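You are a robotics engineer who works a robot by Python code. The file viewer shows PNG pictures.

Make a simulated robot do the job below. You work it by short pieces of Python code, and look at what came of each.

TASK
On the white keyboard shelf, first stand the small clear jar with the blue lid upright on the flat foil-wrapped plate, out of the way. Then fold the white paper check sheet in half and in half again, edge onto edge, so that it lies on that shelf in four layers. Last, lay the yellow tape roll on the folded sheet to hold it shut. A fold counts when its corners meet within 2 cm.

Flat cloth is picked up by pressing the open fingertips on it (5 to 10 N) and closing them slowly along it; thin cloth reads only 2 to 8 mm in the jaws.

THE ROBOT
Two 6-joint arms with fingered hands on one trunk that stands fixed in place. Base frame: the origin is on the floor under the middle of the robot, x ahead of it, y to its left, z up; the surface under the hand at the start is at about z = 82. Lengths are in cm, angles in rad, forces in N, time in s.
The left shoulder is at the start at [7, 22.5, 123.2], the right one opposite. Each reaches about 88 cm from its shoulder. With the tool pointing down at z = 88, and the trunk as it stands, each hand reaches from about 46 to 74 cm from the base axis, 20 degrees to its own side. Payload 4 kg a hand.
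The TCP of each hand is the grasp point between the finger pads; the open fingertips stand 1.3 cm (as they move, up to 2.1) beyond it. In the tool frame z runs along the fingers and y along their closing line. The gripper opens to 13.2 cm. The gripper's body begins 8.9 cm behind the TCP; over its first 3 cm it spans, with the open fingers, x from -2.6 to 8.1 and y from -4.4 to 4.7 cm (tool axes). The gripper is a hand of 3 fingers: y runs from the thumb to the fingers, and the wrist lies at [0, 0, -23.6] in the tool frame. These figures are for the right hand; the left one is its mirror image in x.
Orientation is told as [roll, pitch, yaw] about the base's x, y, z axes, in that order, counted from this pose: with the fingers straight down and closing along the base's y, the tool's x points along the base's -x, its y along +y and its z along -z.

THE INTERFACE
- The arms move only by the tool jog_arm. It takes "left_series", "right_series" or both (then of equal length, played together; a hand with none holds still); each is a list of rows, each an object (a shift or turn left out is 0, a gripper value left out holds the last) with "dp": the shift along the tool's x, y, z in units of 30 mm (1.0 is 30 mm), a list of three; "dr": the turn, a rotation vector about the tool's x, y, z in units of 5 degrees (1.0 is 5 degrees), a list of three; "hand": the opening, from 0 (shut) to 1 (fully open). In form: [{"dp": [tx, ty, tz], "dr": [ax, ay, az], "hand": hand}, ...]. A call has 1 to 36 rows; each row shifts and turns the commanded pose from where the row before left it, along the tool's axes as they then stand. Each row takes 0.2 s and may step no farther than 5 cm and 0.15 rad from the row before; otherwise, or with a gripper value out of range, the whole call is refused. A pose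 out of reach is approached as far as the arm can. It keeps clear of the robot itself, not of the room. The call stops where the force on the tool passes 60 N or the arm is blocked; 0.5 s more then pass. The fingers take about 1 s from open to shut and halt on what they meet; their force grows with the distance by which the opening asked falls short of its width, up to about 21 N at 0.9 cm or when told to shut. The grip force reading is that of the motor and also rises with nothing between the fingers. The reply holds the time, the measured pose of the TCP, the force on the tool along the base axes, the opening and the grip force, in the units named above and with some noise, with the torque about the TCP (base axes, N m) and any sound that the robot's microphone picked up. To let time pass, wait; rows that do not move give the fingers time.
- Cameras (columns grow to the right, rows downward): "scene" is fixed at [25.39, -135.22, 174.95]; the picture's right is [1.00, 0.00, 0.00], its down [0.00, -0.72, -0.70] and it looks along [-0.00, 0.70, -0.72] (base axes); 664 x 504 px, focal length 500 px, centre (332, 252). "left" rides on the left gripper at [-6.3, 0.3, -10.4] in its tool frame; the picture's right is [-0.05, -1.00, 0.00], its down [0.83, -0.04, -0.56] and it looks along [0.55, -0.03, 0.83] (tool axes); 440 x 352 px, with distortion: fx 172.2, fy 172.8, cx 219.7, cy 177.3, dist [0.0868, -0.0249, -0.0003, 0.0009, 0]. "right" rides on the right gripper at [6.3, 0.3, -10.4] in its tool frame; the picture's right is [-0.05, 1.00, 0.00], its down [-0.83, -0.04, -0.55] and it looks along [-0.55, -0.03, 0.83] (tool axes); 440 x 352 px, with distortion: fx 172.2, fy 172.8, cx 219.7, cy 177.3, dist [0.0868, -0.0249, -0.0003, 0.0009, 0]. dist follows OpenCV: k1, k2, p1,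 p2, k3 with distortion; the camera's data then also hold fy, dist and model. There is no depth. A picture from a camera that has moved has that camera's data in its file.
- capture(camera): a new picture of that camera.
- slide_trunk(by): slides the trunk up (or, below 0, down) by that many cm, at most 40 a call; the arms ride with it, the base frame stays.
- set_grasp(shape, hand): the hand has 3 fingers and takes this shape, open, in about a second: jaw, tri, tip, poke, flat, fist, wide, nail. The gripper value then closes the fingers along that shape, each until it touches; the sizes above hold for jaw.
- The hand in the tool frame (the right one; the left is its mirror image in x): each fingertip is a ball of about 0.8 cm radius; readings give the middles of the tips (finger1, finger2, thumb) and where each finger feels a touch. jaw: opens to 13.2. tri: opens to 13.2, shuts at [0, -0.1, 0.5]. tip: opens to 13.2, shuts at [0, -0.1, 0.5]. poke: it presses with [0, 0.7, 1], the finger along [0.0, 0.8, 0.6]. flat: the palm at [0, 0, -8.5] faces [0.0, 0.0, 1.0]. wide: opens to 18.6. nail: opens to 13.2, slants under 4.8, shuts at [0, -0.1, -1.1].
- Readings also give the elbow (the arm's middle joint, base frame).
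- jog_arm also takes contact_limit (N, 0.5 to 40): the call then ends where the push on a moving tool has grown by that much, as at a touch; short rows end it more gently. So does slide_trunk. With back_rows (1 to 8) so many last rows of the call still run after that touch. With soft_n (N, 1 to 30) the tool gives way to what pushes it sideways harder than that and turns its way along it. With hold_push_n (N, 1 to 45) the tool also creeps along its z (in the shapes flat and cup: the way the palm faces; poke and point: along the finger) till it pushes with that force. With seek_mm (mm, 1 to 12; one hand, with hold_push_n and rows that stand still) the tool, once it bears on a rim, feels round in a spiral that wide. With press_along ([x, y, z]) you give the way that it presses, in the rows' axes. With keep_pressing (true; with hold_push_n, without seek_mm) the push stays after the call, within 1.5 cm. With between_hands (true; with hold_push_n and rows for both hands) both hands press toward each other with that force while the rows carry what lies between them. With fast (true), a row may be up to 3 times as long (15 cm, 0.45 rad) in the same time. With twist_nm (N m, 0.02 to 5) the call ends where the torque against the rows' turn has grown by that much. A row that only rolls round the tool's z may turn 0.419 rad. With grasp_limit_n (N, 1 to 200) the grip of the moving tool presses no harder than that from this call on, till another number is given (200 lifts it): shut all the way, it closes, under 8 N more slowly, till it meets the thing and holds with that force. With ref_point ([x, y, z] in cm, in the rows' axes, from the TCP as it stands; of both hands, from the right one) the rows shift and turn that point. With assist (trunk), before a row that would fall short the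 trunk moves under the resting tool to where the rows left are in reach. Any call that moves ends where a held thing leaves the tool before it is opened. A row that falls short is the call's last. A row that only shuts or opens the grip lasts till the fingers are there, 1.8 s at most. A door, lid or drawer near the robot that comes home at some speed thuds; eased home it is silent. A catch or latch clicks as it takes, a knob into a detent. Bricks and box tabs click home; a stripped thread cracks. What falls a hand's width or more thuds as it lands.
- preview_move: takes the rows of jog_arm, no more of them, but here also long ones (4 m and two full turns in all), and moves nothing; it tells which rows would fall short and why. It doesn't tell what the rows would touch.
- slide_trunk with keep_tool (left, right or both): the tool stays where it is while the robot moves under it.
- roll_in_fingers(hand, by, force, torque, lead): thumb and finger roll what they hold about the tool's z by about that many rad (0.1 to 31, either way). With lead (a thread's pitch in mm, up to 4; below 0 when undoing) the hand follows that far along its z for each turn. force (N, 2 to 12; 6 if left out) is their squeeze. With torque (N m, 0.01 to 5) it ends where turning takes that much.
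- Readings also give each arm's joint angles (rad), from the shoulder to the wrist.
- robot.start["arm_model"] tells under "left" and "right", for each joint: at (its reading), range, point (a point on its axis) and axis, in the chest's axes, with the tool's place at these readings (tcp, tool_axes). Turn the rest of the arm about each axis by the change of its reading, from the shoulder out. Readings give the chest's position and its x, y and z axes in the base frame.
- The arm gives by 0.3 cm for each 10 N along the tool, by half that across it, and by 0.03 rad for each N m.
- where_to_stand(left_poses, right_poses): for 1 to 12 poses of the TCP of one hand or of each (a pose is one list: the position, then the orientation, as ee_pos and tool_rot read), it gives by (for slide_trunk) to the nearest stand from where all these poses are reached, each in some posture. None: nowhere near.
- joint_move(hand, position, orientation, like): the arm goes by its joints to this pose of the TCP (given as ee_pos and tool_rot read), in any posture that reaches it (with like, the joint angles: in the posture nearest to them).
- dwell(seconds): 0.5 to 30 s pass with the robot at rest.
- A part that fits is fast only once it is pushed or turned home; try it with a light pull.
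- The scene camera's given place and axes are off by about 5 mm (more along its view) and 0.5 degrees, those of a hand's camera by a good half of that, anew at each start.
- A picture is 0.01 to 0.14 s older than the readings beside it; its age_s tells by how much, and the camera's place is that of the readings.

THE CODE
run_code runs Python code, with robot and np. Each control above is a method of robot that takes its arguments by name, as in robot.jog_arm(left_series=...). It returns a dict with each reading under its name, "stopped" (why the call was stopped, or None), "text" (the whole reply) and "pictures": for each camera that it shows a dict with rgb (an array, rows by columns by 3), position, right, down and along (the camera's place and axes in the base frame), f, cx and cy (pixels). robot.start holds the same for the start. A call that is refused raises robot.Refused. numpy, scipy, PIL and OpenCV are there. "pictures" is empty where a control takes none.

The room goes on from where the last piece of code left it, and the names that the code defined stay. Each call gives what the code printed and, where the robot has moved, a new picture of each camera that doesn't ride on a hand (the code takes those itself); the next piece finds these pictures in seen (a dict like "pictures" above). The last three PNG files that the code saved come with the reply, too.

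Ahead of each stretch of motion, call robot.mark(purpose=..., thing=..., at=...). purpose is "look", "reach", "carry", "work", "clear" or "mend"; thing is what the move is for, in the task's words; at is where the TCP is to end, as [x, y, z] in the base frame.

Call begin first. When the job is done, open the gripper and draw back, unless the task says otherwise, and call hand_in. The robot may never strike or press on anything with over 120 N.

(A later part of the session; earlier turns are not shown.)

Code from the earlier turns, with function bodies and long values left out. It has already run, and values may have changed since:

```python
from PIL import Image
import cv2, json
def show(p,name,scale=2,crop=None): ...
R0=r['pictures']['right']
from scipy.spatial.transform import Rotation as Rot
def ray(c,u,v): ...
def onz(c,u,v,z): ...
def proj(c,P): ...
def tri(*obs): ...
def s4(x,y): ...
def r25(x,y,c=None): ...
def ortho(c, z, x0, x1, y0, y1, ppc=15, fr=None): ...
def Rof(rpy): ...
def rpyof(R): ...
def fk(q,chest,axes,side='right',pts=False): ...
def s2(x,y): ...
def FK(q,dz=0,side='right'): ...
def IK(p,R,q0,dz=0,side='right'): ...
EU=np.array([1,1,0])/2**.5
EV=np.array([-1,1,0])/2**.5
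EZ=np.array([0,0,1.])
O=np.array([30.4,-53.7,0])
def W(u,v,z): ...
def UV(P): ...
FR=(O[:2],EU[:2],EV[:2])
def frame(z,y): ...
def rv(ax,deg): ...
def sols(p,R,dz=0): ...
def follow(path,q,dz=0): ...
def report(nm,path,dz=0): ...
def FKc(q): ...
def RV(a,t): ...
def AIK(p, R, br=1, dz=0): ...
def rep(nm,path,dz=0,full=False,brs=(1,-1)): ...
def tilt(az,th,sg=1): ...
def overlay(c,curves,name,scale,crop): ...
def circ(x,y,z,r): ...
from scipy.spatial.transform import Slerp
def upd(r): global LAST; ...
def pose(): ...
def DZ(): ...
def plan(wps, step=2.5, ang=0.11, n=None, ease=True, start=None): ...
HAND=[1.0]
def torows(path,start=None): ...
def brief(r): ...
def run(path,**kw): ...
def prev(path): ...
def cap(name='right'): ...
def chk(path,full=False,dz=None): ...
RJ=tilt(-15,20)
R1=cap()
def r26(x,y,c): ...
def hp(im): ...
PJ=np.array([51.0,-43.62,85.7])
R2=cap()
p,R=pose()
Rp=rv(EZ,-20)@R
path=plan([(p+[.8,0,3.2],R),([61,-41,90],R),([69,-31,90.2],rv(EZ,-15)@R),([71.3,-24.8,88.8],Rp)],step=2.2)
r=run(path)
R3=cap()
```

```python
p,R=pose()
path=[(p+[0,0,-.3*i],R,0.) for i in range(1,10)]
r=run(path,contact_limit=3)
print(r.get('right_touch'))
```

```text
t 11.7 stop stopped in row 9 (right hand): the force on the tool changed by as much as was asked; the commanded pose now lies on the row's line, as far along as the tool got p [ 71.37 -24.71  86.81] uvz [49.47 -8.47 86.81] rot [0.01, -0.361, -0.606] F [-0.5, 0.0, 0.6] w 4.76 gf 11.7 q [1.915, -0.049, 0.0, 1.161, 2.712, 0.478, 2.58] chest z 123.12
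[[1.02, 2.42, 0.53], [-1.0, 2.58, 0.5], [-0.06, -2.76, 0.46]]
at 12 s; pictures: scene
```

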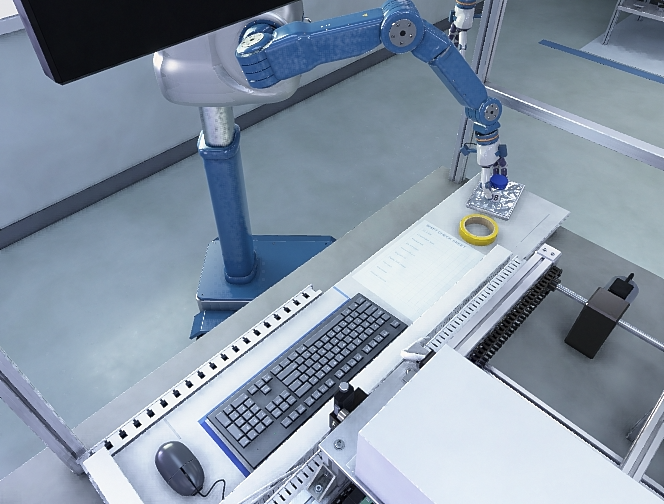

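```python
p,R=pose()
RD=frame(-EZ,-EV)
Rm=Slerp([0,1],Rot.from_matrix([R,RD]))
back=p-5.5*R[:,2]+np.array([-2,0,-.5])
path=[(p,R,.5),(p,R,.58)]
HAND[0]=.58
path+=plan([(back,R),(W(36,-8,90),rv(EU,-8)@Rm(.3).as_matrix()),(W(24,-8,87.5),Rm(.75).as_matrix()),(W(14.5,-8,85.5),RD,.5)],step=2.8,ang=.12)
HAND[0]=0
chk(path,True)
print(UV(back))
```

```text
[[  1.91  -0.05   1.16   2.71   0.48   2.58   0.15  30.58  15.8  130.43]
 [  1.91  -0.05   1.16   2.71   0.48   2.58   0.15  30.58  15.8  130.43]
 [  1.93  -0.05   1.18   2.71   0.47   2.59   0.15  30.58  15.96 130.86]
 [  1.97  -0.06   1.23   2.71   0.47   2.6    0.15  30.55  16.43 132.12]
 [  2.03  -0.07   1.3    2.71   0.45   2.61   0.15  30.35  17.16 134.04]
 [  2.1   -0.08   1.39   2.71   0.43   2.63   0.16  29.97  17.95 136.02]
 [  2.13  -0.09   1.47   2.64   0.4    2.77   0.22  29.71  18.37 137.06]
 [  2.15  -0.05   1.54   2.5    0.37   2.99   0.01  28.74  17.72 137.7 ]
 [  2.17   0.02   1.6    2.31   0.35  -3.05  -0.05  27.09  16.3  138.08]
 [  2.17   0.09   1.64   2.12   0.36  -2.82   0.18  25.23  14.76 138.23]
 [  2.18   0.15   1.67   2.     0.37  -2.64   0.37  23.73  13.66 138.29]
 [  2.19   0.21   1.68   2.06   0.4   -2.64   0.37  22.2   12.63 138.26]
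 [  2.19   0.26   1.67   2.12   0.42  -2.64   0.37  20.74  11.72 138.15]
 [  2.19   0.31   1.67   2.18   0.44  -2.63   0.37  19.29  10.89 137.98]
 [  2.2    0.37   1.66   2.23   0.47  -2.62   0.38  17.75  10.11 137.75]
 [  2.2    0.42   1.66   2.27   0.49  -2.6    0.4   16.06   9.34 137.45]
 [  2.21   0.49   1.65   2.3    0.52  -2.58   0.42  14.1    8.59 137.06]
 [  2.22   0.57   1.65   2.32   0.55  -2.55   0.45  11.77   7.88 136.55]
 [  2.23   0.65   1.66   2.27   0.57  -2.46   0.54   9.15   7.33 135.98]
 [  2.25   0.75   1.66   2.22   0.6   -2.38   0.62   6.12   6.96 135.2 ]
 [  2.28   0.84   1.66   2.16   0.63  -2.32   0.69   3.38   6.85 134.36]
 [  2.3    0.91   1.66   2.12   0.65  -2.27   0.67   1.3    6.92 133.62]
 [  2.31   0.95   1.66   2.09   0.67  -2.25   0.66   0.01   7.03 133.12]
 [  2.32   0.97   1.66   2.09   0.68  -2.24   0.65  -0.43   7.08 132.94]]
rows 24 margin -0.05@8 top elbow uvz [ 23.73  13.66 138.29] end q [ 2.32  0.97  1.66  2.09  0.68 -2.24]
[47.65 -5.16 91.46]
at 12 s; pictures: none, as the robot has not moved
```

```python
def foldpose(t,psi,th0,th1,ph0,ph1,u0=1.8,u1=27.6,v=3.0,h=11):
    ph=ph0+(ph1-ph0)*t/np.pi
    th=th0+(-th1-th0)*t/np.pi
    R=rv(EV,ph)@rv(EU,th)@rv(EZ,psi)@frame(-EV,-EZ)
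    return W((u0+u1)/2-(u1-u0)/2*np.cos(t),v,82.3+h*np.sin(t)+1.5*t/np.pi),R
res=[]
for dz in (-8,0,6):
 for psi in (-15,0,15,25):
  for th0 in (25,35):
   for ph0 in (0,15,25):
    o=[AIK(*foldpose(t,psi,th0,25,ph0,170),1,dz) for t in np.linspace(0,np.pi,13)]
    Q=np.array([x[0] for x in o]);mg=np.array([x[1] for x in o]);j=np.abs(np.diff(Q,axis=0)).max()
    if j<1: res.append((round(mg.min(),2),int(mg.argmin()),dz,psi,th0,ph0,Q[0].round(2).tolist()))
for x in sorted(res,reverse=True)[:25]: print(x)
print(UV(O+foldpose(0,15,30,25,0,170)[1][:,2]))
```

```text
(np.float64(0.1), 11, 6, 15, 35, 25, [1.49, 0.97, 2.14, -0.19, 1.54, 2.75])
(np.float64(0.1), 4, 6, 15, 35, 15, [1.48, 1.09, 2.11, -0.41, 1.5, 2.84])
(np.float64(0.07), 11, 6, 25, 25, 25, [1.35, 1.03, 2.04, -0.53, 1.62, 2.76])
(np.float64(0.04), 0, 6, 25, 25, 15, [1.28, 1.02, 1.97, -0.63, 1.68, 2.96])
(np.float64(0.0), 4, 6, 15, 25, 25, [1.29, 0.78, 2.05, -0.13, 1.78, 2.92])
(np.float64(-0.0), 0, 6, 0, 35, 25, [1.41, 0.55, 2.09, 0.39, 1.59, 3.01])
(np.float64(-0.02), 6, 0, 0, 35, 25, [1.64, 0.83, 2.29, 0.23, 1.7, 2.75])
(np.float64(-0.02), 6, 0, 0, 35, 15, [1.7, 1.11, 2.31, -0.06, 1.66, 2.66])
(np.float64(-0.02), 1, 6, 25, 35, 25, [1.68, 1.45, 2.12, -0.6, 1.21, 2.44])
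(np.float64(-0.05), 0, 6, 15, 25, 15, [1.26, 0.83, 2.02, -0.27, 1.8, 3.05])
(np.float64(-0.06), 1, 6, 25, 35, 15, [1.69, 1.57, 2.06, -0.82, 1.11, 2.6])
(np.float64(-0.08), 4, 0, 15, 25, 15, [1.7, 1.57, 2.22, -0.74, 1.46, 2.4])
(np.float64(-0.08), 0, 6, 0, 35, 15, [1.43, 0.69, 2.11, 0.18, 1.62, 3.08])
(np.float64(-0.08), 0, 0, 0, 35, 0, [1.82, 1.57, 2.31, -0.45, 1.45, 2.49])
(np.float64(-0.09), 4, 0, 15, 25, 25, [1.63, 1.35, 2.25, -0.52, 1.62, 2.38])
(np.float64(-0.1), 0, 6, 15, 35, 0, [1.42, 1.16, 2.04, -0.65, 1.5, 3.1])
(np.float64(-0.11), 2, 0, 15, 25, 0, [1.63, 1.57, 2.15, -0.91, 1.44, 2.74])
(np.float64(-0.12), 0, 6, 0, 25, 25, [1.26, 0.46, 2.0, 0.44, 1.76, 3.12])
(np.float64(-0.16), 5, 0, 0, 25, 25, [1.45, 0.67, 2.21, 0.27, 1.88, 2.96])
(np.float64(-0.16), 5, 0, 0, 25, 15, [1.46, 0.79, 2.23, 0.07, 1.89, 3.01])
(np.float64(-0.16), 5, 0, 0, 25, 0, [1.48, 0.98, 2.23, -0.22, 1.86, 3.08])
(np.float64(-0.16), 0, 0, 15, 35, 25, [1.85, 1.57, 2.33, -0.4, 1.42, 2.11])
(np.float64(-0.23), 0, 0, 15, 35, 15, [1.78, 1.57, 2.3, -0.55, 1.36, 2.32])
(np.float64(-0.24), 0, -8, 0, 35, 25, [2.07, 1.57, 2.52, -0.12, 1.81, 1.93])
(np.float64(-0.25), 7, 6, -15, 35, 25, [1.38, 0.3, 1.95, 0.87, 1.46, 3.04])
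[ 0.26 -0.84 -0.48]
at 12 s; pictures: none, as the robot has not moved
```

```python
p,R=pose()
RD=frame(-EZ,rv(EZ,-35)@EV)
Rm=Slerp([0,1],Rot.from_matrix([R,RD]))
back=p-5.5*R[:,2]+np.array([-2,0,-.5])
path1=[(p,R,.5),(p,R,.58)]
HAND[0]=.58
path1+=plan([(back,R),(W(36,-8,90),Rm(.15).as_matrix()),(W(24,-8,87.5),Rm(.6).as_matrix()),(W(14.5,-7,85.3),RD,.4)],step=2.8,ang=.12)
chk(path1)
o=min(AIK(a,b,1,0)[1] for a,b,c in path1)
if o>.05:
    robot.mark(purpose='clear',thing='small clear jar with the blue lid',at=back.tolist())
    r=run(path1[:2],grasp_limit_n=200)
    robot.mark(purpose='reach',thing='white paper check sheet',at=W(14.5,-7,83.6).tolist())
    r=run(path1[2:])
    R4=cap();show(R4,'r1.png',2.5);S1=cap('scene');show(S1,'s.png',4,(320,140,600,370))
```

```text
rows 20 margin 0.15@0 top elbow uvz [ 21.78  12.48 138.44] end q [2.33 0.99 1.7  2.02 0.68 1.57]
t 13.2 stop None p [ 71.35 -24.74  86.78] uvz [49.43 -8.48 86.78] rot [0.01, -0.361, -0.606] F [0.1, 1.0, 0.9] w 7.54 gf 0.0 q [1.915, -0.047, 0.0, 1.161, 2.714, 0.476, 2.58] chest z 123.13
t 17.2 stop None p [ 45.65 -48.21  85.18] uvz [14.67 -6.9  85.18] rot [0.002, 0.006, 0.173] F [0.4, -0.3, 0.8] w 5.19 gf 0.1 q [2.325, 0.976, 0.0, 1.698, 2.039, 0.677, 1.567] chest z 123.13
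at 17 s; pictures: scene, r1.png, s.png
```

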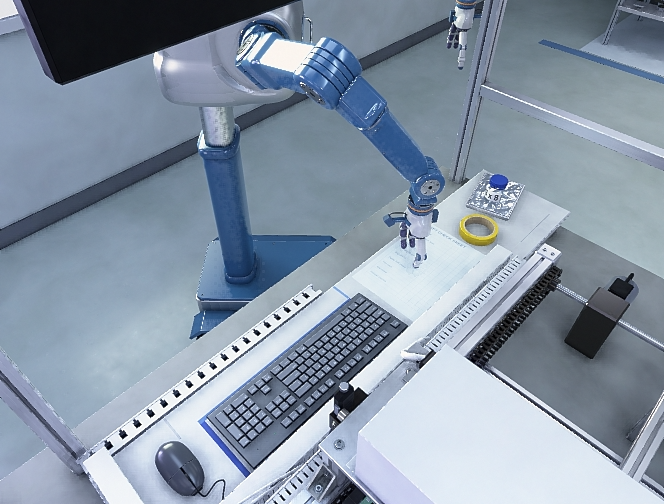

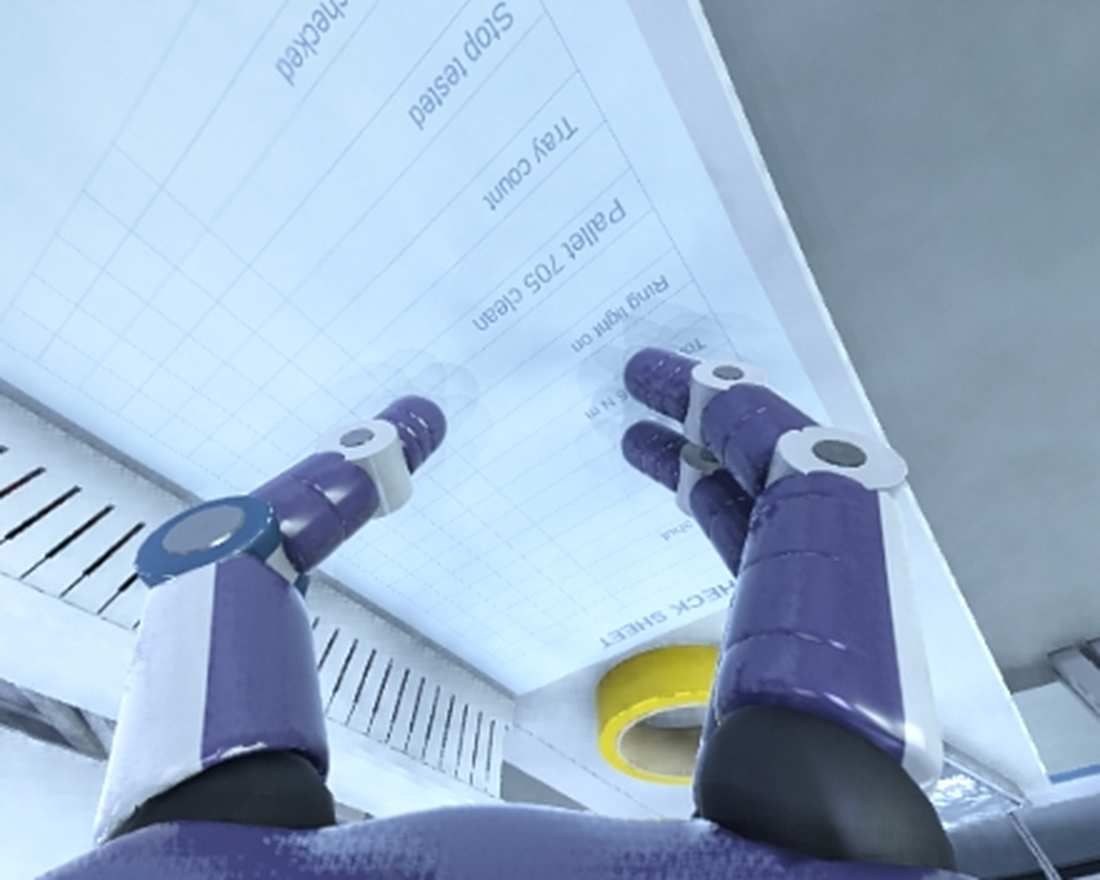

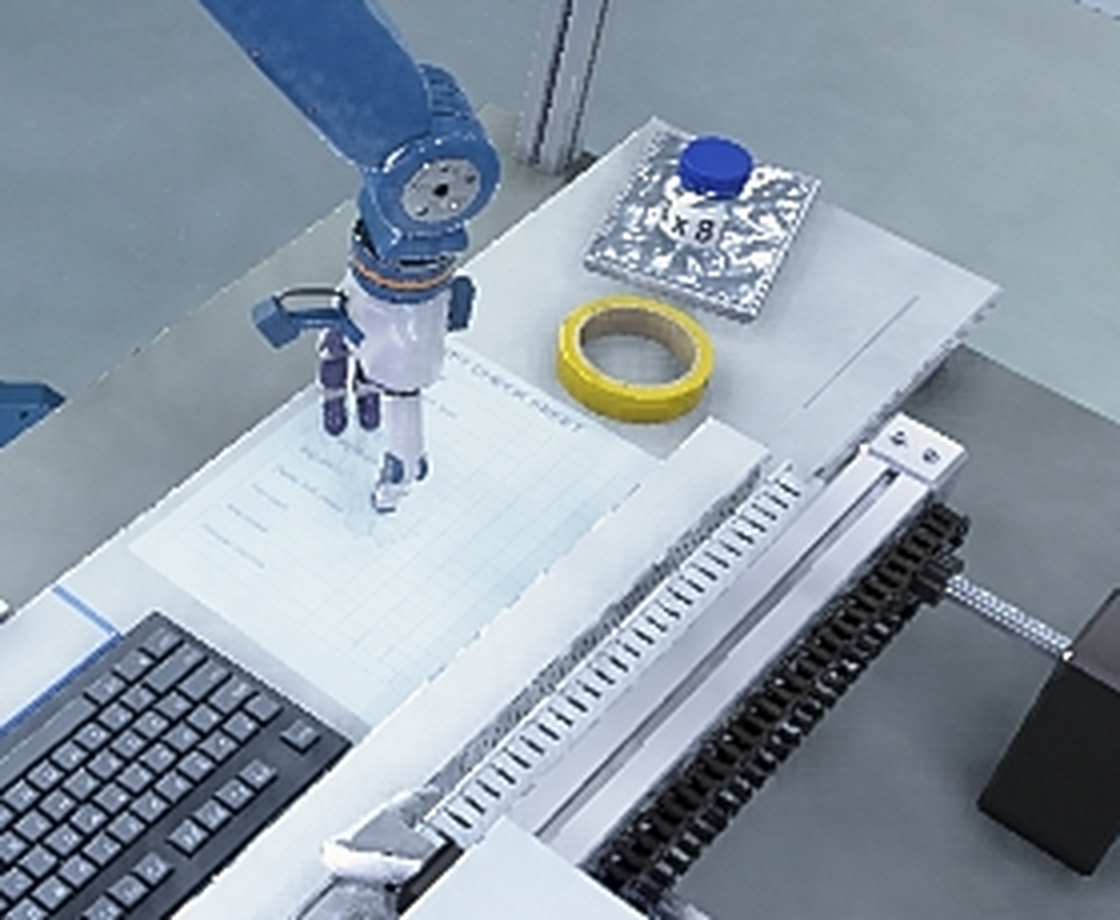

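```python
p,R=pose()
robot.mark(purpose='reach',thing='white paper check sheet',at=W(14.6,-7.6,83.6).tolist())
path=[(W(14.6,-7.3,84.7),RD,.4),(W(14.6,-7.6,84.3),RD,.4)]+[(W(14.6,-7.6,84.3-.2*i),RD,.4) for i in range(1,8)]
r=run(path,contact_limit=2.5);print(r['right_fingertips'],r.get('right_touch'))
p,R=pose()
robot.mark(purpose='work',thing='white paper check sheet',at=(p+4.3*EV).tolist())
path=plan([(p+4.3*EV,R)],step=.6)
r=run(path,hold_push_n=3);print(r['right_fingertips'],r.get('right_touch'))
R5=cap();show(R5,'r1.png',2.5);S1=cap('scene');show(S1,'s.png',5,(320,170,540,370))
Image.fromarray(ortho(S1,82.3,-10,45,-25,12,18,FR)).save('o1.png')
```

```text
t 19.4 stop stopped in row 8 (right hand): the force on the tool changed by as much as was asked; the commanded pose now lies on the row's line, as far along as the tool got p [ 45.95 -48.99  83.43] uvz [14.33 -7.67 83.43] rot [0.003, 0.003, 0.174] F [0.7, -0.6, 1.4] w 5.26 gf 0.0 q [2.241, 0.935, 0.0, 1.644, 2.128, 0.614, 1.496] chest z 123.13
[[1.2, 3.34, 0.52], [-1.23, 3.49, 0.45], [-0.05, -3.43, 0.4]] None
t 21.6 stop None p [ 42.95 -45.9   83.49] uvz [14.39 -3.36 83.49] rot [0.003, 0.0, 0.174] F [-0.6, 0.1, 2.9] w 5.27 gf 0.1 q [2.335, 1.035, 0.0, 1.822, 1.831, 0.648, 1.759] chest z 123.13
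[[1.2, 3.34, 0.52], [-1.23, 3.49, 0.45], [-0.05, -3.43, 0.4]] None
at 22 s; pictures: scene, r1.png, s.png, o1.png
```

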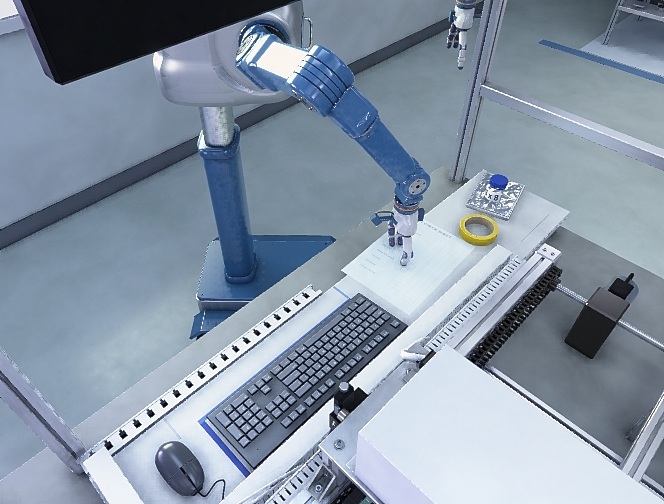

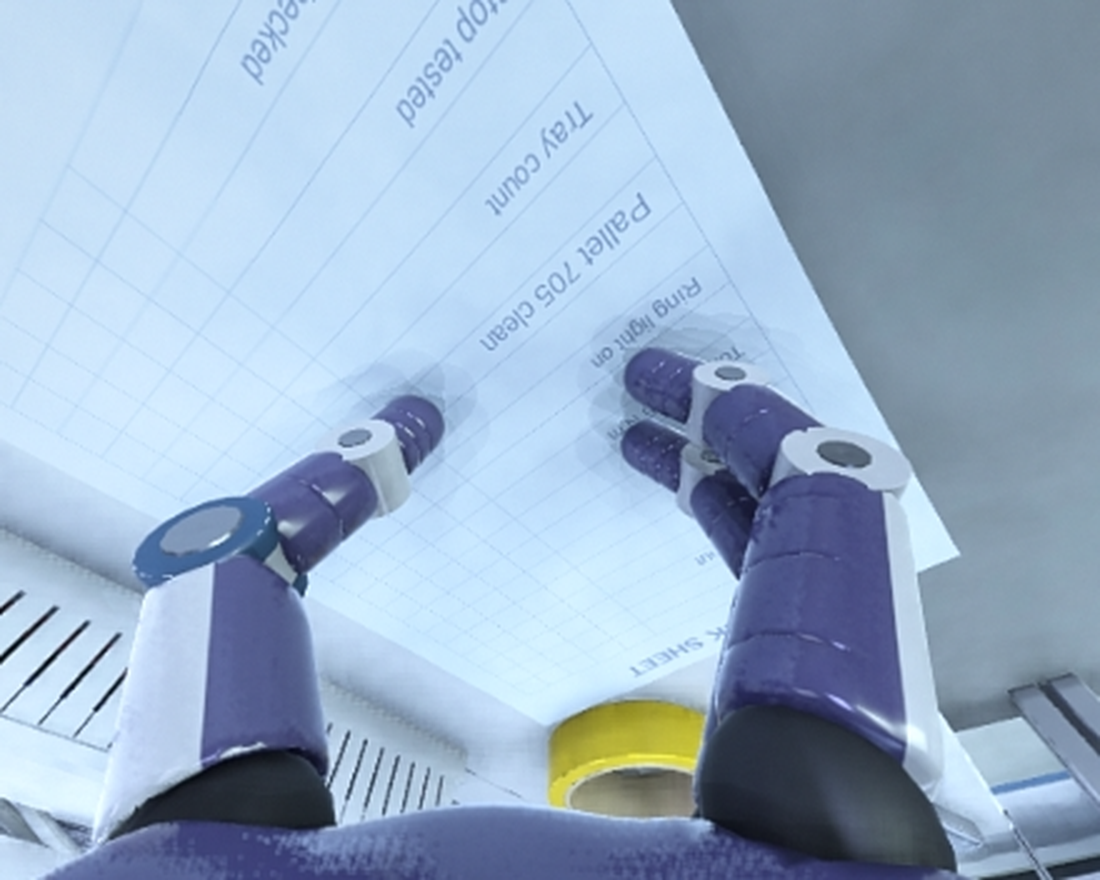

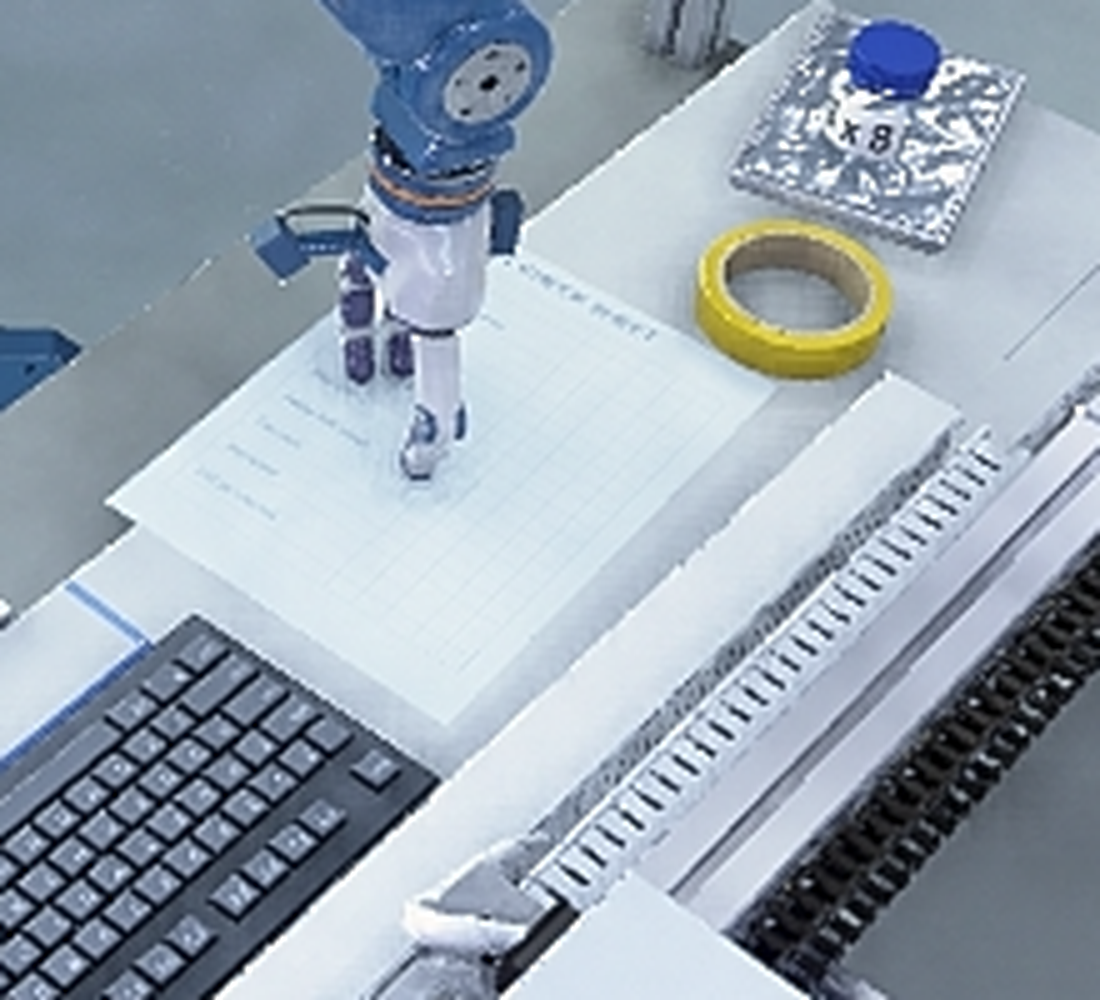

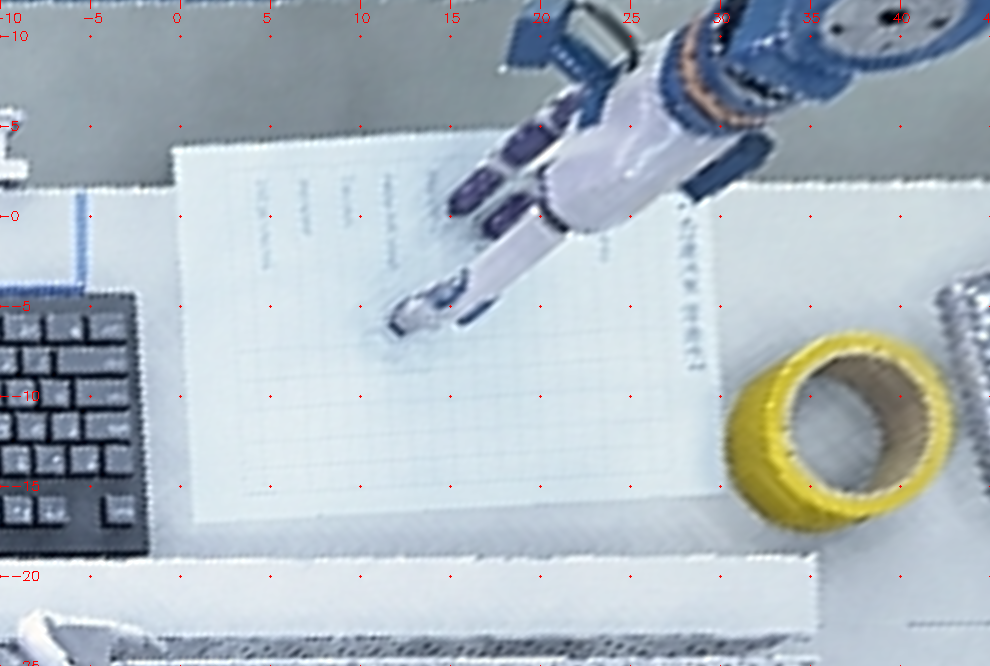

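```python
p,R=pose()
tgt=p+.45*EV-.5*EU
robot.mark(purpose='work',thing='white paper check sheet',at=tgt.tolist())
path=plan([(tgt,rv(EZ,-2.6)@R)],n=5)
r=run(path,hold_push_n=5);print(r['right_fingertips'],r.get('right_touch'))
R5=cap();S1=cap('scene')
Image.fromarray(ortho(S1,82.15,-10,45,-25,12,18,FR)).save('o1.png')
Image.fromarray(ortho(R5,82.15,-10,45,-25,12,18,FR)).save('o2.png')
```

```text
t 22.9 stop None p [ 42.35 -45.74  83.43] uvz [14.08 -2.82 83.43] rot [0.007, 0.001, 0.127] F [0.8, 0.2, 4.7] w 5.32 gf 0.0 q [2.358, 1.077, 0.0, 1.841, 1.785, 0.674, 1.819] chest z 123.09
[[1.2, 3.34, 0.52], [-1.23, 3.49, 0.45], [-0.05, -3.43, 0.4]] None
at 23 s; pictures: scene, o1.png, o2.png
```

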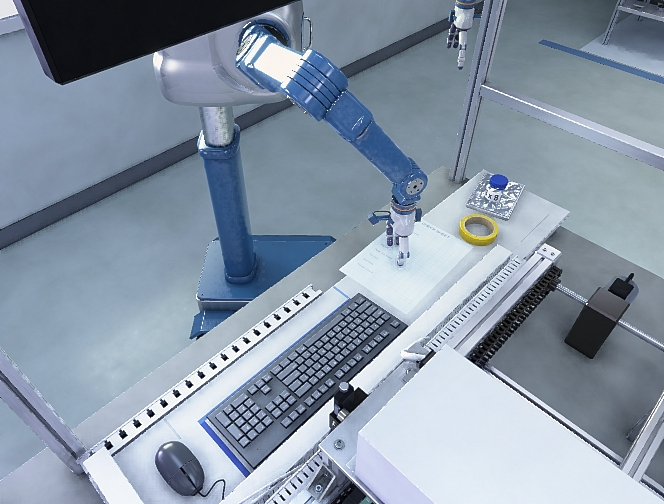

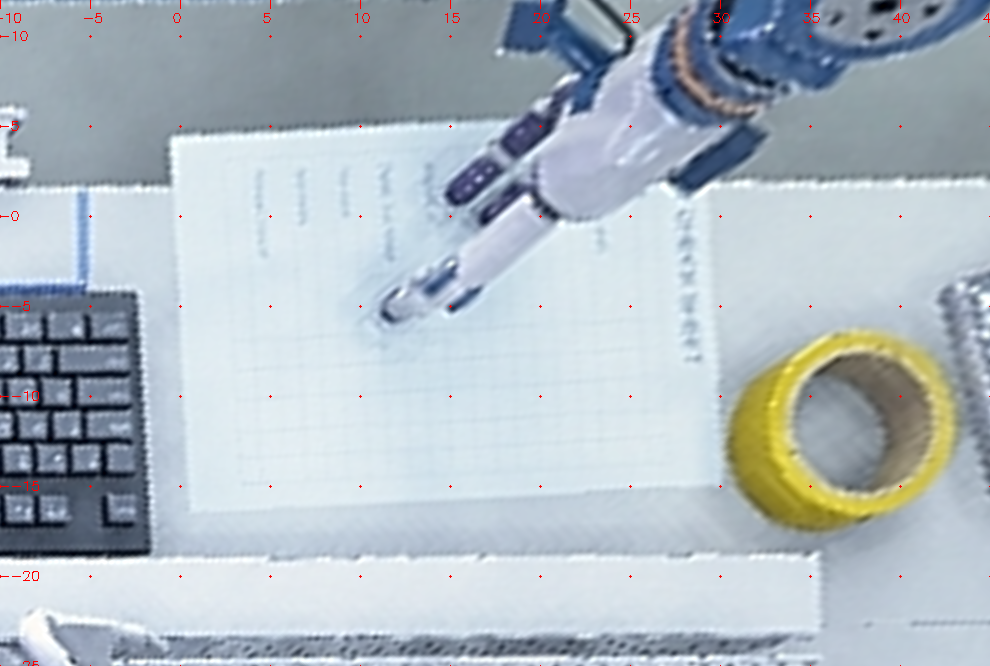

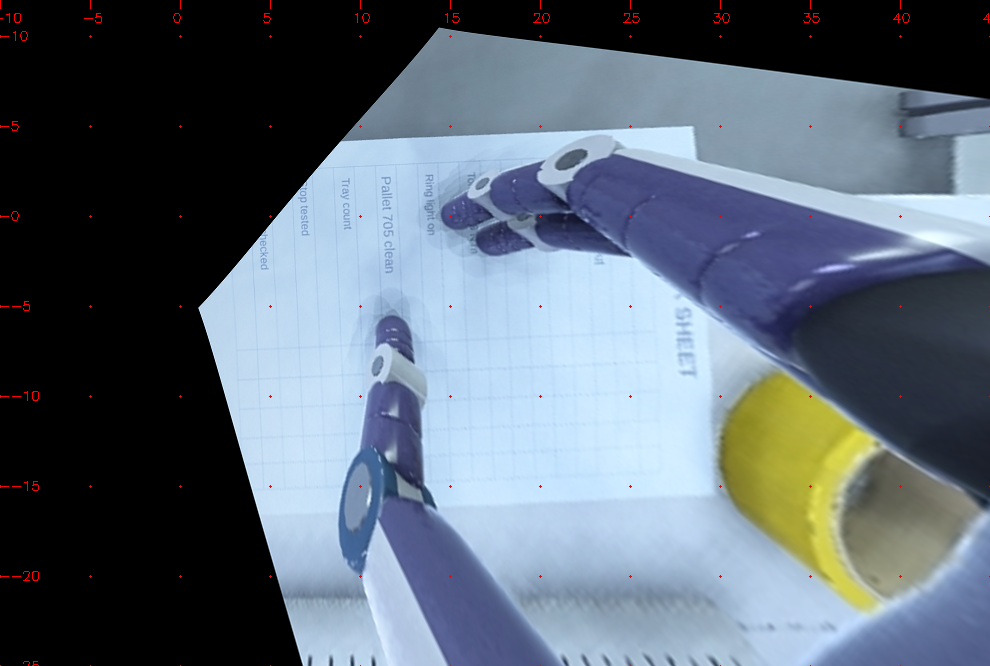

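```python
A_=np.array([-.7,3.85]);B_=np.array([28.5,5.05])
AL=np.degrees(np.arctan2(*(B_-A_)[::-1]));print(AL)
SU=rv(EZ,AL)@EU;SV=rv(EZ,AL)@EV
def foldpose(t,psi,th0,th1,ph0,ph1,thm=0,h=11,s0=2.2,e=1.4,zend=2.0,L=29.4):
    # pinch point: s0 from the short edge, e from the long edge
    f=t/np.pi
    ph=ph0+(ph1-ph0)*f
    th=th0+(-th1-th0)*f
    R=rv(SU,thm*np.sin(t))@rv(SV,ph)@rv(SU,th)@rv(EZ,psi)@frame(-SV,-EZ)
    P=W(*A_,82.3)+SU*(L/2-(L/2-s0)*np.cos(t))-SV*e+EZ*(h*np.sin(t)+zend*f)
    return P-.45*R[:,2],R
res=[]
for dz in (7,):
 for psi in (0,5,10,15,20):
  for th0 in (20,25,30,35):
   for ph0 in (5,10,15,20,25):
    o=[AIK(*foldpose(t,psi,th0,30,ph0,170,thm=8),1,dz) for t in np.linspace(0,np.pi,13)]
    P,R=foldpose(0,psi,th0,30,ph0,170);o=[AIK(P-3.5*R[:,2],R,1,dz)]+o
    Q=np.array([x[0] for x in o]);mg=np.array([x[1] for x in o]);j=np.abs(np.diff(Q,axis=0)).max()
    if j<1 and mg.min()>-.03: res.append((round(float(mg.min()),2),int(mg.argmin()),psi,th0,ph0,Q[0].round(2).tolist(),Q[1].round(2).tolist()))
for x in sorted(res,reverse=True)[:30]: print(x)
```

```text
2.3532968661083045
(0.13, 13, 15, 35, 25, [1.47, 1.06, 2.22, -0.31, 1.61, 2.66], [1.46, 0.97, 2.1, -0.24, 1.53, 2.75])
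(0.13, 13, 15, 35, 20, [1.48, 1.16, 2.2, -0.44, 1.56, 2.68], [1.45, 1.03, 2.09, -0.35, 1.51, 2.8])
(0.13, 13, 15, 35, 15, [1.49, 1.25, 2.18, -0.56, 1.51, 2.71], [1.45, 1.09, 2.07, -0.45, 1.49, 2.86])
(0.1, 6, 20, 35, 25, [1.61, 1.42, 2.21, -0.57, 1.38, 2.4], [1.51, 1.15, 2.1, -0.44, 1.42, 2.65])
(0.1, 6, 10, 35, 25, [1.42, 0.83, 2.21, -0.06, 1.7, 2.83], [1.42, 0.82, 2.1, -0.05, 1.59, 2.85])
(0.1, 6, 10, 35, 20, [1.43, 0.93, 2.21, -0.19, 1.68, 2.84], [1.42, 0.89, 2.1, -0.16, 1.58, 2.88])
(0.09, 7, 20, 25, 25, [1.26, 0.94, 2.1, -0.43, 1.8, 2.79], [1.28, 0.9, 2.01, -0.38, 1.71, 2.84])
(0.09, 6, 20, 30, 25, [1.4, 1.11, 2.16, -0.5, 1.63, 2.66], [1.39, 1.01, 2.06, -0.42, 1.57, 2.76])
(0.09, 6, 20, 30, 20, [1.38, 1.15, 2.13, -0.6, 1.62, 2.73], [1.37, 1.04, 2.03, -0.5, 1.57, 2.84])
(0.09, 5, 15, 30, 25, [1.34, 0.9, 2.16, -0.26, 1.76, 2.8], [1.35, 0.87, 2.06, -0.22, 1.66, 2.84])
(0.09, 5, 15, 30, 20, [1.33, 0.96, 2.15, -0.36, 1.75, 2.85], [1.34, 0.91, 2.05, -0.31, 1.65, 2.9])
(0.08, 1, 20, 30, 15, [1.36, 1.17, 2.1, -0.67, 1.61, 2.82], [1.35, 1.05, 2.01, -0.57, 1.58, 2.93])
(0.08, 1, 20, 25, 20, [1.24, 0.96, 2.07, -0.5, 1.81, 2.87], [1.26, 0.92, 1.98, -0.44, 1.72, 2.92])
(0.08, 1, 10, 35, 15, [1.43, 1.02, 2.2, -0.32, 1.66, 2.85], [1.42, 0.95, 2.09, -0.26, 1.57, 2.92])
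(0.08, 0, 20, 20, 25, [1.16, 0.83, 2.03, -0.36, 1.93, 2.88], [1.19, 0.81, 1.95, -0.33, 1.82, 2.9])
(0.07, 1, 15, 35, 10, [1.49, 1.32, 2.15, -0.67, 1.46, 2.76], [1.43, 1.12, 2.05, -0.54, 1.48, 2.93])
(0.06, 5, 15, 25, 25, [1.23, 0.78, 2.1, -0.19, 1.88, 2.91], [1.26, 0.78, 2.01, -0.18, 1.77, 2.91])
(0.04, 5, 10, 30, 25, [1.31, 0.73, 2.16, -0.01, 1.81, 2.94], [1.33, 0.74, 2.06, -0.02, 1.7, 2.93])
(0.03, 1, 15, 30, 15, [1.32, 1.0, 2.13, -0.46, 1.74, 2.91], [1.33, 0.94, 2.03, -0.39, 1.65, 2.97])
(0.03, 1, 10, 30, 20, [1.31, 0.79, 2.15, -0.12, 1.82, 2.97], [1.32, 0.79, 2.05, -0.11, 1.7, 2.97])
(0.03, 0, 5, 35, 25, [1.4, 0.65, 2.2, 0.18, 1.72, 2.97], [1.4, 0.68, 2.09, 0.15, 1.61, 2.93])
(0.03, 0, 5, 35, 20, [1.4, 0.74, 2.2, 0.05, 1.73, 2.98], [1.4, 0.75, 2.09, 0.04, 1.62, 2.96])
(0.02, 1, 20, 20, 20, [1.13, 0.83, 2.0, -0.4, 1.95, 2.96], [1.17, 0.82, 1.92, -0.37, 1.84, 2.98])
(0.02, 1, 15, 25, 20, [1.22, 0.82, 2.09, -0.28, 1.89, 2.96], [1.24, 0.81, 1.99, -0.25, 1.78, 2.98])
(0.02, 1, 10, 35, 10, [1.43, 1.1, 2.18, -0.44, 1.62, 2.88], [1.41, 1.0, 2.08, -0.36, 1.56, 2.98])
(0.02, 0, 15, 20, 25, [1.14, 0.69, 2.03, -0.13, 1.98, 2.98], [1.17, 0.71, 1.95, -0.14, 1.87, 2.97])
(0.0, 1, 5, 35, 15, [1.4, 0.83, 2.2, -0.08, 1.72, 2.98], [1.4, 0.82, 2.09, -0.07, 1.61, 3.0])
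(-0.01, 1, 20, 25, 15, [1.21, 0.97, 2.04, -0.56, 1.82, 2.96], [1.23, 0.92, 1.95, -0.49, 1.74, 3.01])
(-0.01, 0, 20, 35, 20, [1.66, 1.57, 2.18, -0.7, 1.26, 2.4], [1.51, 1.2, 2.08, -0.54, 1.39, 2.71])
(-0.02, 1, 20, 30, 10, [1.32, 1.17, 2.06, -0.73, 1.63, 2.93], [1.31, 1.05, 1.98, -0.63, 1.6, 3.03])
at 23 s; pictures: none, as the robot has not moved
```

```python
FP=dict(psi=15,th0=30,th1=30,ph0=20,ph1=170,thm=8)
PG,RG_=foldpose(0,**FP);PG=PG+[0,0,.3]
p,R=pose()
Rm=Slerp([0,1],Rot.from_matrix([R,RG_]))
HAND[0]=.4
pa=plan([(p+[0,0,1.8]+EV*.7,R),(W(11,5,86),Rm(.5).as_matrix()),(W(8,10,83),Rm(.9).as_matrix())],step=2.8,ang=.12)
chk(pa,True)
pb=plan([(PG-4*RG_[:,2]+[0,0,.5],RG_),(PG,RG_)],start=(pa[-1][0]+[0,0,7],pa[-1][1]))
chk(pb,True,7)
pb=plan([(PG-4*RG_[:,2]+[0,0,.5],RG_),(PG,RG_)],start=(pa[-1][0],pa[-1][1]))
chk(pb,True,7)
```

```text
[[  2.39   1.1    1.86   1.76   0.7    1.83   0.58  -4.25   7.85 131.43]
 [  2.46   1.16   1.89   1.71   0.79   1.86   0.5   -6.19   8.56 130.96]
 [  2.52   1.23   1.98   1.51   0.86   1.95   0.45  -7.91   9.15 129.91]
 [  2.59   1.36   2.08   1.27   1.     2.02   0.38 -10.66  10.25 127.13]
 [  2.68   1.57   2.18   1.04   1.23   1.99  -0.02 -13.71  12.26 121.59]
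 [  2.63   1.57   2.28   0.89   1.26   2.05  -0.06 -13.77  12.31 121.45]
 [  2.56   1.57   2.36   0.73   1.31   2.09  -0.11 -13.84  12.39 121.28]
 [  2.48   1.57   2.44   0.57   1.35   2.13  -0.14 -13.95  12.49 121.08]
 [  2.38   1.57   2.5    0.39   1.4    2.15  -0.14 -14.09  12.63 120.87]
 [  2.26   1.57   2.53   0.2    1.44   2.17  -0.1  -14.28  12.82 120.63]
 [  2.13   1.57   2.54   0.01   1.47   2.18  -0.03 -14.51  13.05 120.4 ]
 [  1.84   1.08   2.53  -0.05   1.59   2.66  -0.02  -2.07   5.93 123.74]
 [  1.66   0.88   2.5   -0.07   1.73   2.84   0.01   4.28   4.73 121.51]
 [  1.57   0.79   2.48  -0.06   1.81   2.91   0.03   7.18   4.74 119.57]
 [  1.54   0.76   2.47  -0.06   1.84   2.93   0.04   8.     4.83 118.88]]
rows 15 margin -0.14@8 top elbow uvz [ -4.25   7.85 131.43] end q [ 1.54  0.76  2.47 -0.06  1.84  2.93]
[[  1.52   0.84   2.45  -0.14   1.84   2.87   0.06   5.25   4.84 125.54]
 [  1.49   1.01   2.39  -0.31   1.79   2.74   0.13  -0.05   5.67 125.28]
 [  1.45   1.08   2.31  -0.4    1.75   2.71   0.2   -2.31   6.34 124.94]
 [  1.4    1.06   2.23  -0.42   1.74   2.74   0.26  -2.08   6.42 124.13]
 [  1.36   1.02   2.16  -0.41   1.72   2.8    0.2   -0.95   6.27 123.25]
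 [  1.36   0.96   2.09  -0.35   1.67   2.86   0.14   0.92   5.93 122.81]
 [  1.36   0.93   2.06  -0.32   1.65   2.88   0.12   1.8    5.81 122.61]]
rows 7 margin 0.06@0 top elbow uvz [  5.25   4.84 125.54] end q [ 1.36  0.93  2.06 -0.32  1.65  2.88]
[[  1.33   0.52   2.25   0.08   1.8   -3.09  -0.09  14.56   6.98 119.85]
 [  1.34   0.73   2.26  -0.12   1.82   3.02  -0.02   8.17   5.73 121.12]
 [  1.36   0.9    2.24  -0.28   1.79   2.88   0.12   2.86   5.68 122.44]
 [  1.37   1.01   2.2   -0.39   1.75   2.8    0.21  -0.55   6.16 123.31]
 [  1.38   1.06   2.16  -0.43   1.7    2.77   0.23  -2.04   6.46 123.83]
 [  1.37   0.97   2.09  -0.36   1.67   2.84   0.16   0.47   5.96 123.08]
 [  1.36   0.93   2.06  -0.32   1.65   2.88   0.12   1.8    5.81 122.61]]
rows 7 margin -0.09@0 top elbow uvz [ -2.04   6.46 123.83] end q [ 1.36  0.93  2.06 -0.32  1.65  2.88]
at 23 s; pictures: none, as the robot has not moved
```

```python
best=[]
PRE=PG-4*RG_[:,2]+[0,0,.3]
for f in (.4,.5,.6,.7):
 for u in (10,13,16):
  for v in (2,5,8):
   for z in (85.5,):
    Mp=W(u,v,z);MR=Rm(f).as_matrix()
    pa=plan([(p+[0,0,1.5]+EV*.7,Rm(.03).as_matrix()),(Mp,MR)],step=2.8,ang=.12)
    pb=plan([(W(2,8.5,85),RG_),(PRE,RG_)],start=(Mp,MR))
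    oa=[AIK(a,b,1,0) for a,b,c in pa];ob=[AIK(Mp,MR,1,7)]+[AIK(a,b,1,7) for a,b,c in pb]
    best.append((round(min(x[1] for x in oa+ob),2),round(max(x[2][2] for x in ob),1),round(min(x[1] for x in oa),2),f,u,v,z,UV(ob[0][2]).round(1).tolist()))
for b in sorted(best,reverse=True)[:24]: print(b)
```

```text
(np.float64(0.05), np.float64(136.6), np.float64(0.2), 0.4, 13, 2, 85.5, [4.0, 5.3, 136.6])
(np.float64(0.04), np.float64(135.8), np.float64(0.15), 0.5, 13, 2, 85.5, [6.5, 5.0, 135.8])
(np.float64(0.01), np.float64(134.4), np.float64(0.12), 0.6, 13, 2, 85.5, [9.1, 4.8, 134.4])
(np.float64(-0.03), np.float64(136.4), np.float64(0.11), 0.4, 13, 5, 85.5, [5.7, 5.1, 136.4])
(np.float64(-0.03), np.float64(132.6), np.float64(0.1), 0.7, 13, 2, 85.5, [11.4, 4.8, 132.6])
(np.float64(-0.05), np.float64(137.8), np.float64(0.23), 0.4, 16, 2, 85.5, [10.8, 5.6, 137.8])
(np.float64(-0.08), np.float64(135.3), np.float64(0.07), 0.5, 13, 5, 85.5, [9.0, 4.9, 135.3])
(np.float64(-0.08), np.float64(130.8), np.float64(-0.08), 0.7, 10, 5, 85.5, [7.6, 4.5, 130.8])
(np.float64(-0.1), np.float64(136.7), np.float64(0.18), 0.5, 16, 2, 85.5, [13.2, 5.7, 136.7])
(np.float64(-0.1), np.float64(132.5), np.float64(-0.02), 0.6, 13, 8, 85.5, [16.1, 5.8, 132.5])
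(np.float64(-0.11), np.float64(135.5), np.float64(-0.07), 0.5, 16, 8, 85.5, [19.4, 7.3, 135.5])
(np.float64(-0.11), np.float64(130.9), np.float64(-0.08), 0.7, 16, 8, 85.5, [24.5, 9.4, 130.9])
(np.float64(-0.12), np.float64(137.1), np.float64(0.07), 0.4, 16, 8, 85.5, [16.0, 6.5, 137.1])
(np.float64(-0.12), np.float64(133.6), np.float64(0.05), 0.6, 13, 5, 85.5, [12.1, 5.0, 133.6])
(np.float64(-0.12), np.float64(133.4), np.float64(-0.12), 0.6, 16, 8, 85.5, [22.3, 8.4, 133.4])
(np.float64(-0.12), np.float64(132.2), np.float64(-0.03), 0.7, 16, 5, 85.5, [20.6, 7.4, 132.2])
(np.float64(-0.12), np.float64(131.6), np.float64(-0.09), 0.6, 10, 8, 85.5, [8.2, 4.5, 131.6])
(np.float64(-0.13), np.float64(136.3), np.float64(0.11), 0.5, 16, 5, 85.5, [15.9, 6.3, 136.3])
(np.float64(-0.13), np.float64(136.0), np.float64(0.03), 0.4, 13, 8, 85.5, [8.6, 5.0, 136.0])
(np.float64(-0.13), np.float64(134.6), np.float64(-0.0), 0.5, 13, 8, 85.5, [12.6, 5.2, 134.6])
(np.float64(-0.13), np.float64(134.5), np.float64(0.03), 0.6, 16, 5, 85.5, [18.5, 6.8, 134.5])
(np.float64(-0.13), np.float64(131.9), np.float64(-0.13), 0.7, 10, 2, 85.5, [4.2, 4.7, 131.9])
(np.float64(-0.13), np.float64(130.0), np.float64(-0.03), 0.7, 13, 8, 85.5, [18.9, 6.6, 130.0])
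(np.float64(-0.14), np.float64(137.6), np.float64(0.14), 0.4, 16, 5, 85.5, [13.0, 5.9, 137.6])
at 23 s; pictures: none, as the robot has not moved
```

```python
def handpts(p,R,h):
    y=h*13.2/2+.82;pts=[]
    for xs,sg in ((1.2,1),(-1.2,1),(0,-1)):
        for yy,zz,rr in ((y,.5,.8),(y+1.3,-1,.9),(.55*y+3.0,-3.3,1.1),(3.6,-8.5,1.2)):
            pts.append(np.r_[UV(p+R@np.array([xs,sg*yy,zz])),rr])
    pts.append(np.r_[UV(p+R@np.array([7,0,-11])),2.5])
    return np.array(pts)
def clear(path,vedge=4.6,z=82.2):
    out=[]
    for p_,R_,h in path:
        T=handpts(p_,R_,h);d=np.hypot(np.maximum(T[:,1]-vedge,0),np.maximum(T[:,2]-z,0))-T[:,3]
        out.append(d.min())
    return np.array(out).round(1)
Mp=W(13,2,86);MR=Rm(.5).as_matrix()
HAND[0]=.4
pa=plan([(p+[0,0,1.5]+EV*.7,Rm(.03).as_matrix(),.4),(Mp,MR,.3)],step=2.8,ang=.12)
chk(pa);print(clear(pa))
HAND[0]=.3
pb=plan([(W(6,5.5,86),Rm(.72).as_matrix()),(W(1,7.3,85.3),RG_),(PRE,RG_)],start=(Mp,MR));chk(pb,True,7);print(clear(pb),UV(PRE))
if clear(pa)[1:].min()>0:
    robot.mark(purpose='reach',thing='white paper check sheet',at=PG.tolist())
    r=run(pa)
    r=upd(robot.slide_trunk(by=7,keep_tool='right'));brief(r)
    R6=cap();show(R6,'r1.png',2)
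```

```text
rows 8 margin 0.14@7 top elbow uvz [ -4.97   8.12 131.31] end q [2.44 1.39 2.37 0.59 1.23 2.21]
[0.8 1.4 1.5 1.4 1.4 1.3 1.2 1.2]
[[  1.99   0.86   2.24   0.37   0.99   2.88   0.12   4.61   5.04 135.46]
 [  1.95   0.97   2.29   0.24   1.12   2.81   0.19   1.22   5.24 133.6 ]
 [  1.89   1.1    2.32   0.07   1.26   2.73   0.19  -2.61   6.05 131.4 ]
 [  1.81   1.19   2.33  -0.09   1.36   2.67   0.18  -5.15   6.95 129.65]
 [  1.68   1.17   2.32  -0.23   1.47   2.7    0.19  -4.66   6.81 128.1 ]
 [  1.52   1.08   2.29  -0.31   1.61   2.78   0.22  -2.22   6.17 125.9 ]
 [  1.38   1.     2.23  -0.35   1.74   2.83   0.17  -0.13   6.03 123.43]
 [  1.33   0.98   2.19  -0.39   1.79   2.82   0.18   0.07   6.2  122.45]
 [  1.36   1.02   2.18  -0.41   1.75   2.79   0.21  -0.9    6.27 123.23]]
rows 9 margin 0.12@0 top elbow uvz [  4.61   5.04 135.46] end q [ 1.36  1.02  2.18 -0.41  1.75  2.79]
[1.1 1.2 1.7 2.3 2.7 3.1 3.1 2.4 1.6] [ 1.06  6.25 85.31]
t 25.0 stop None p [ 37.9  -43.    85.67] uvz [12.87  2.26 85.67] rot [-0.53, -0.003, 0.612] F [-0.2, -0.1, -0.3] w 3.98 gf 0.1 q [2.344, 1.189, 0.0, 2.374, 0.583, 1.159, 2.412] chest z 123.02
t 26.7 stop None p [ 38.15 -42.91  85.58] uvz [13.11  2.15 85.58] rot [-0.525, -0.01, 0.617] F [-0.6, -0.4, 0.5] w 4.0 gf 0.0 q [1.976, 0.782, 0.0, 2.218, 0.405, 0.955, 2.946] chest z 130.02
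at 27 s; pictures: scene, r1.png
```

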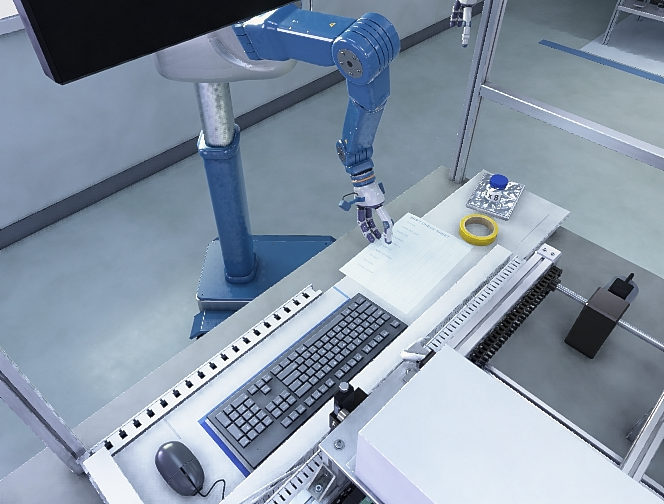

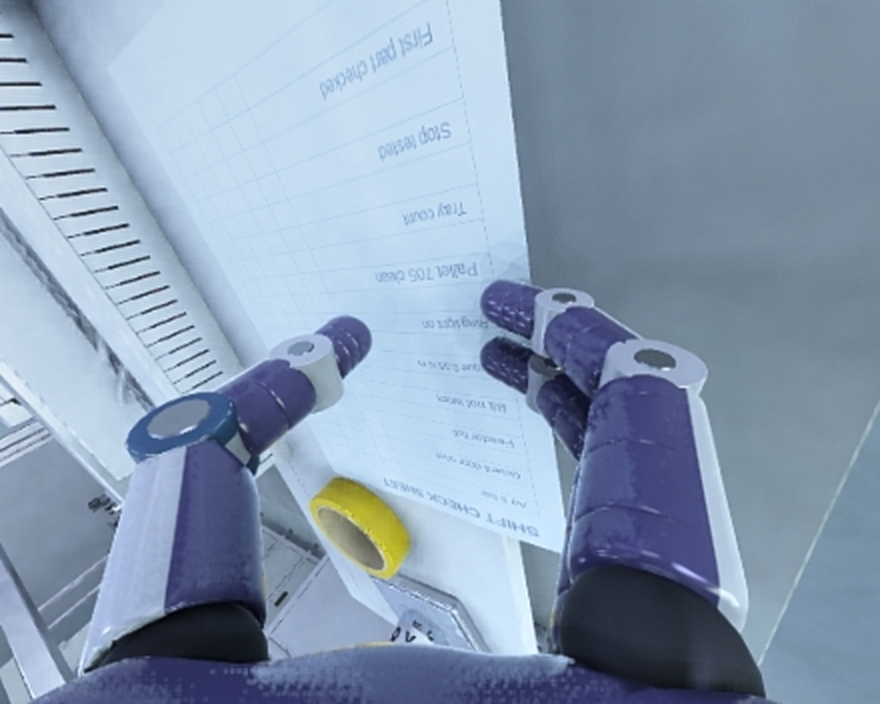

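```python
PRE=PG-3.6*RG_[:,2]+[0,0,-.9]
pb=plan([(W(6,5.5,85.6),Rm(.72).as_matrix()),(W(1.6,6.6,84.5),RG_),(PRE,RG_)]);chk(pb);print(clear(pb),UV(PRE),UV(PG))
r=run(pb)
R7=cap();S2=cap('scene')
sheet=np.array([W(-.7,3.85,82.15),W(28.5,5.05,82.15),W(29.4,-15.6,82.15),W(.1,-16.8,82.15),W(-.7,3.85,82.15)])
def dens(P,n=20): return np.concatenate([np.linspace(a,b,n) for a,b in zip(P[:-1],P[1:])])
overlay(R7,[dens(sheet),dens(np.array([W(-4,1.3,82.05),W(30,1.3,82.05)]))],'r1.png',2.6,(0,0,440,352))
show(S2,'s.png',5,(260,150,480,350))
```

```text
rows 9 margin 0.06@0 top elbow uvz [  6.21   4.91 135.14] end q [ 1.31  0.92  2.13 -0.34  1.76  2.88]
[0.7 0.9 1.5 2.1 2.3 2.6 2.4 1.7 1.1] [ 1.1   5.91 83.9 ] [ 1.51  2.92 82.84]
t 28.9 stop None p [ 26.86 -48.91  84.04] uvz [ 0.88  5.89 84.04] rot [-0.988, 0.204, 1.058] F [0.1, 0.5, 0.4] w 4.0 gf 0.1 q [1.314, 0.941, 0.0, 2.138, -0.358, 1.759, 2.871] chest z 130.02
at 29 s; pictures: scene, r1.png, s.png
```

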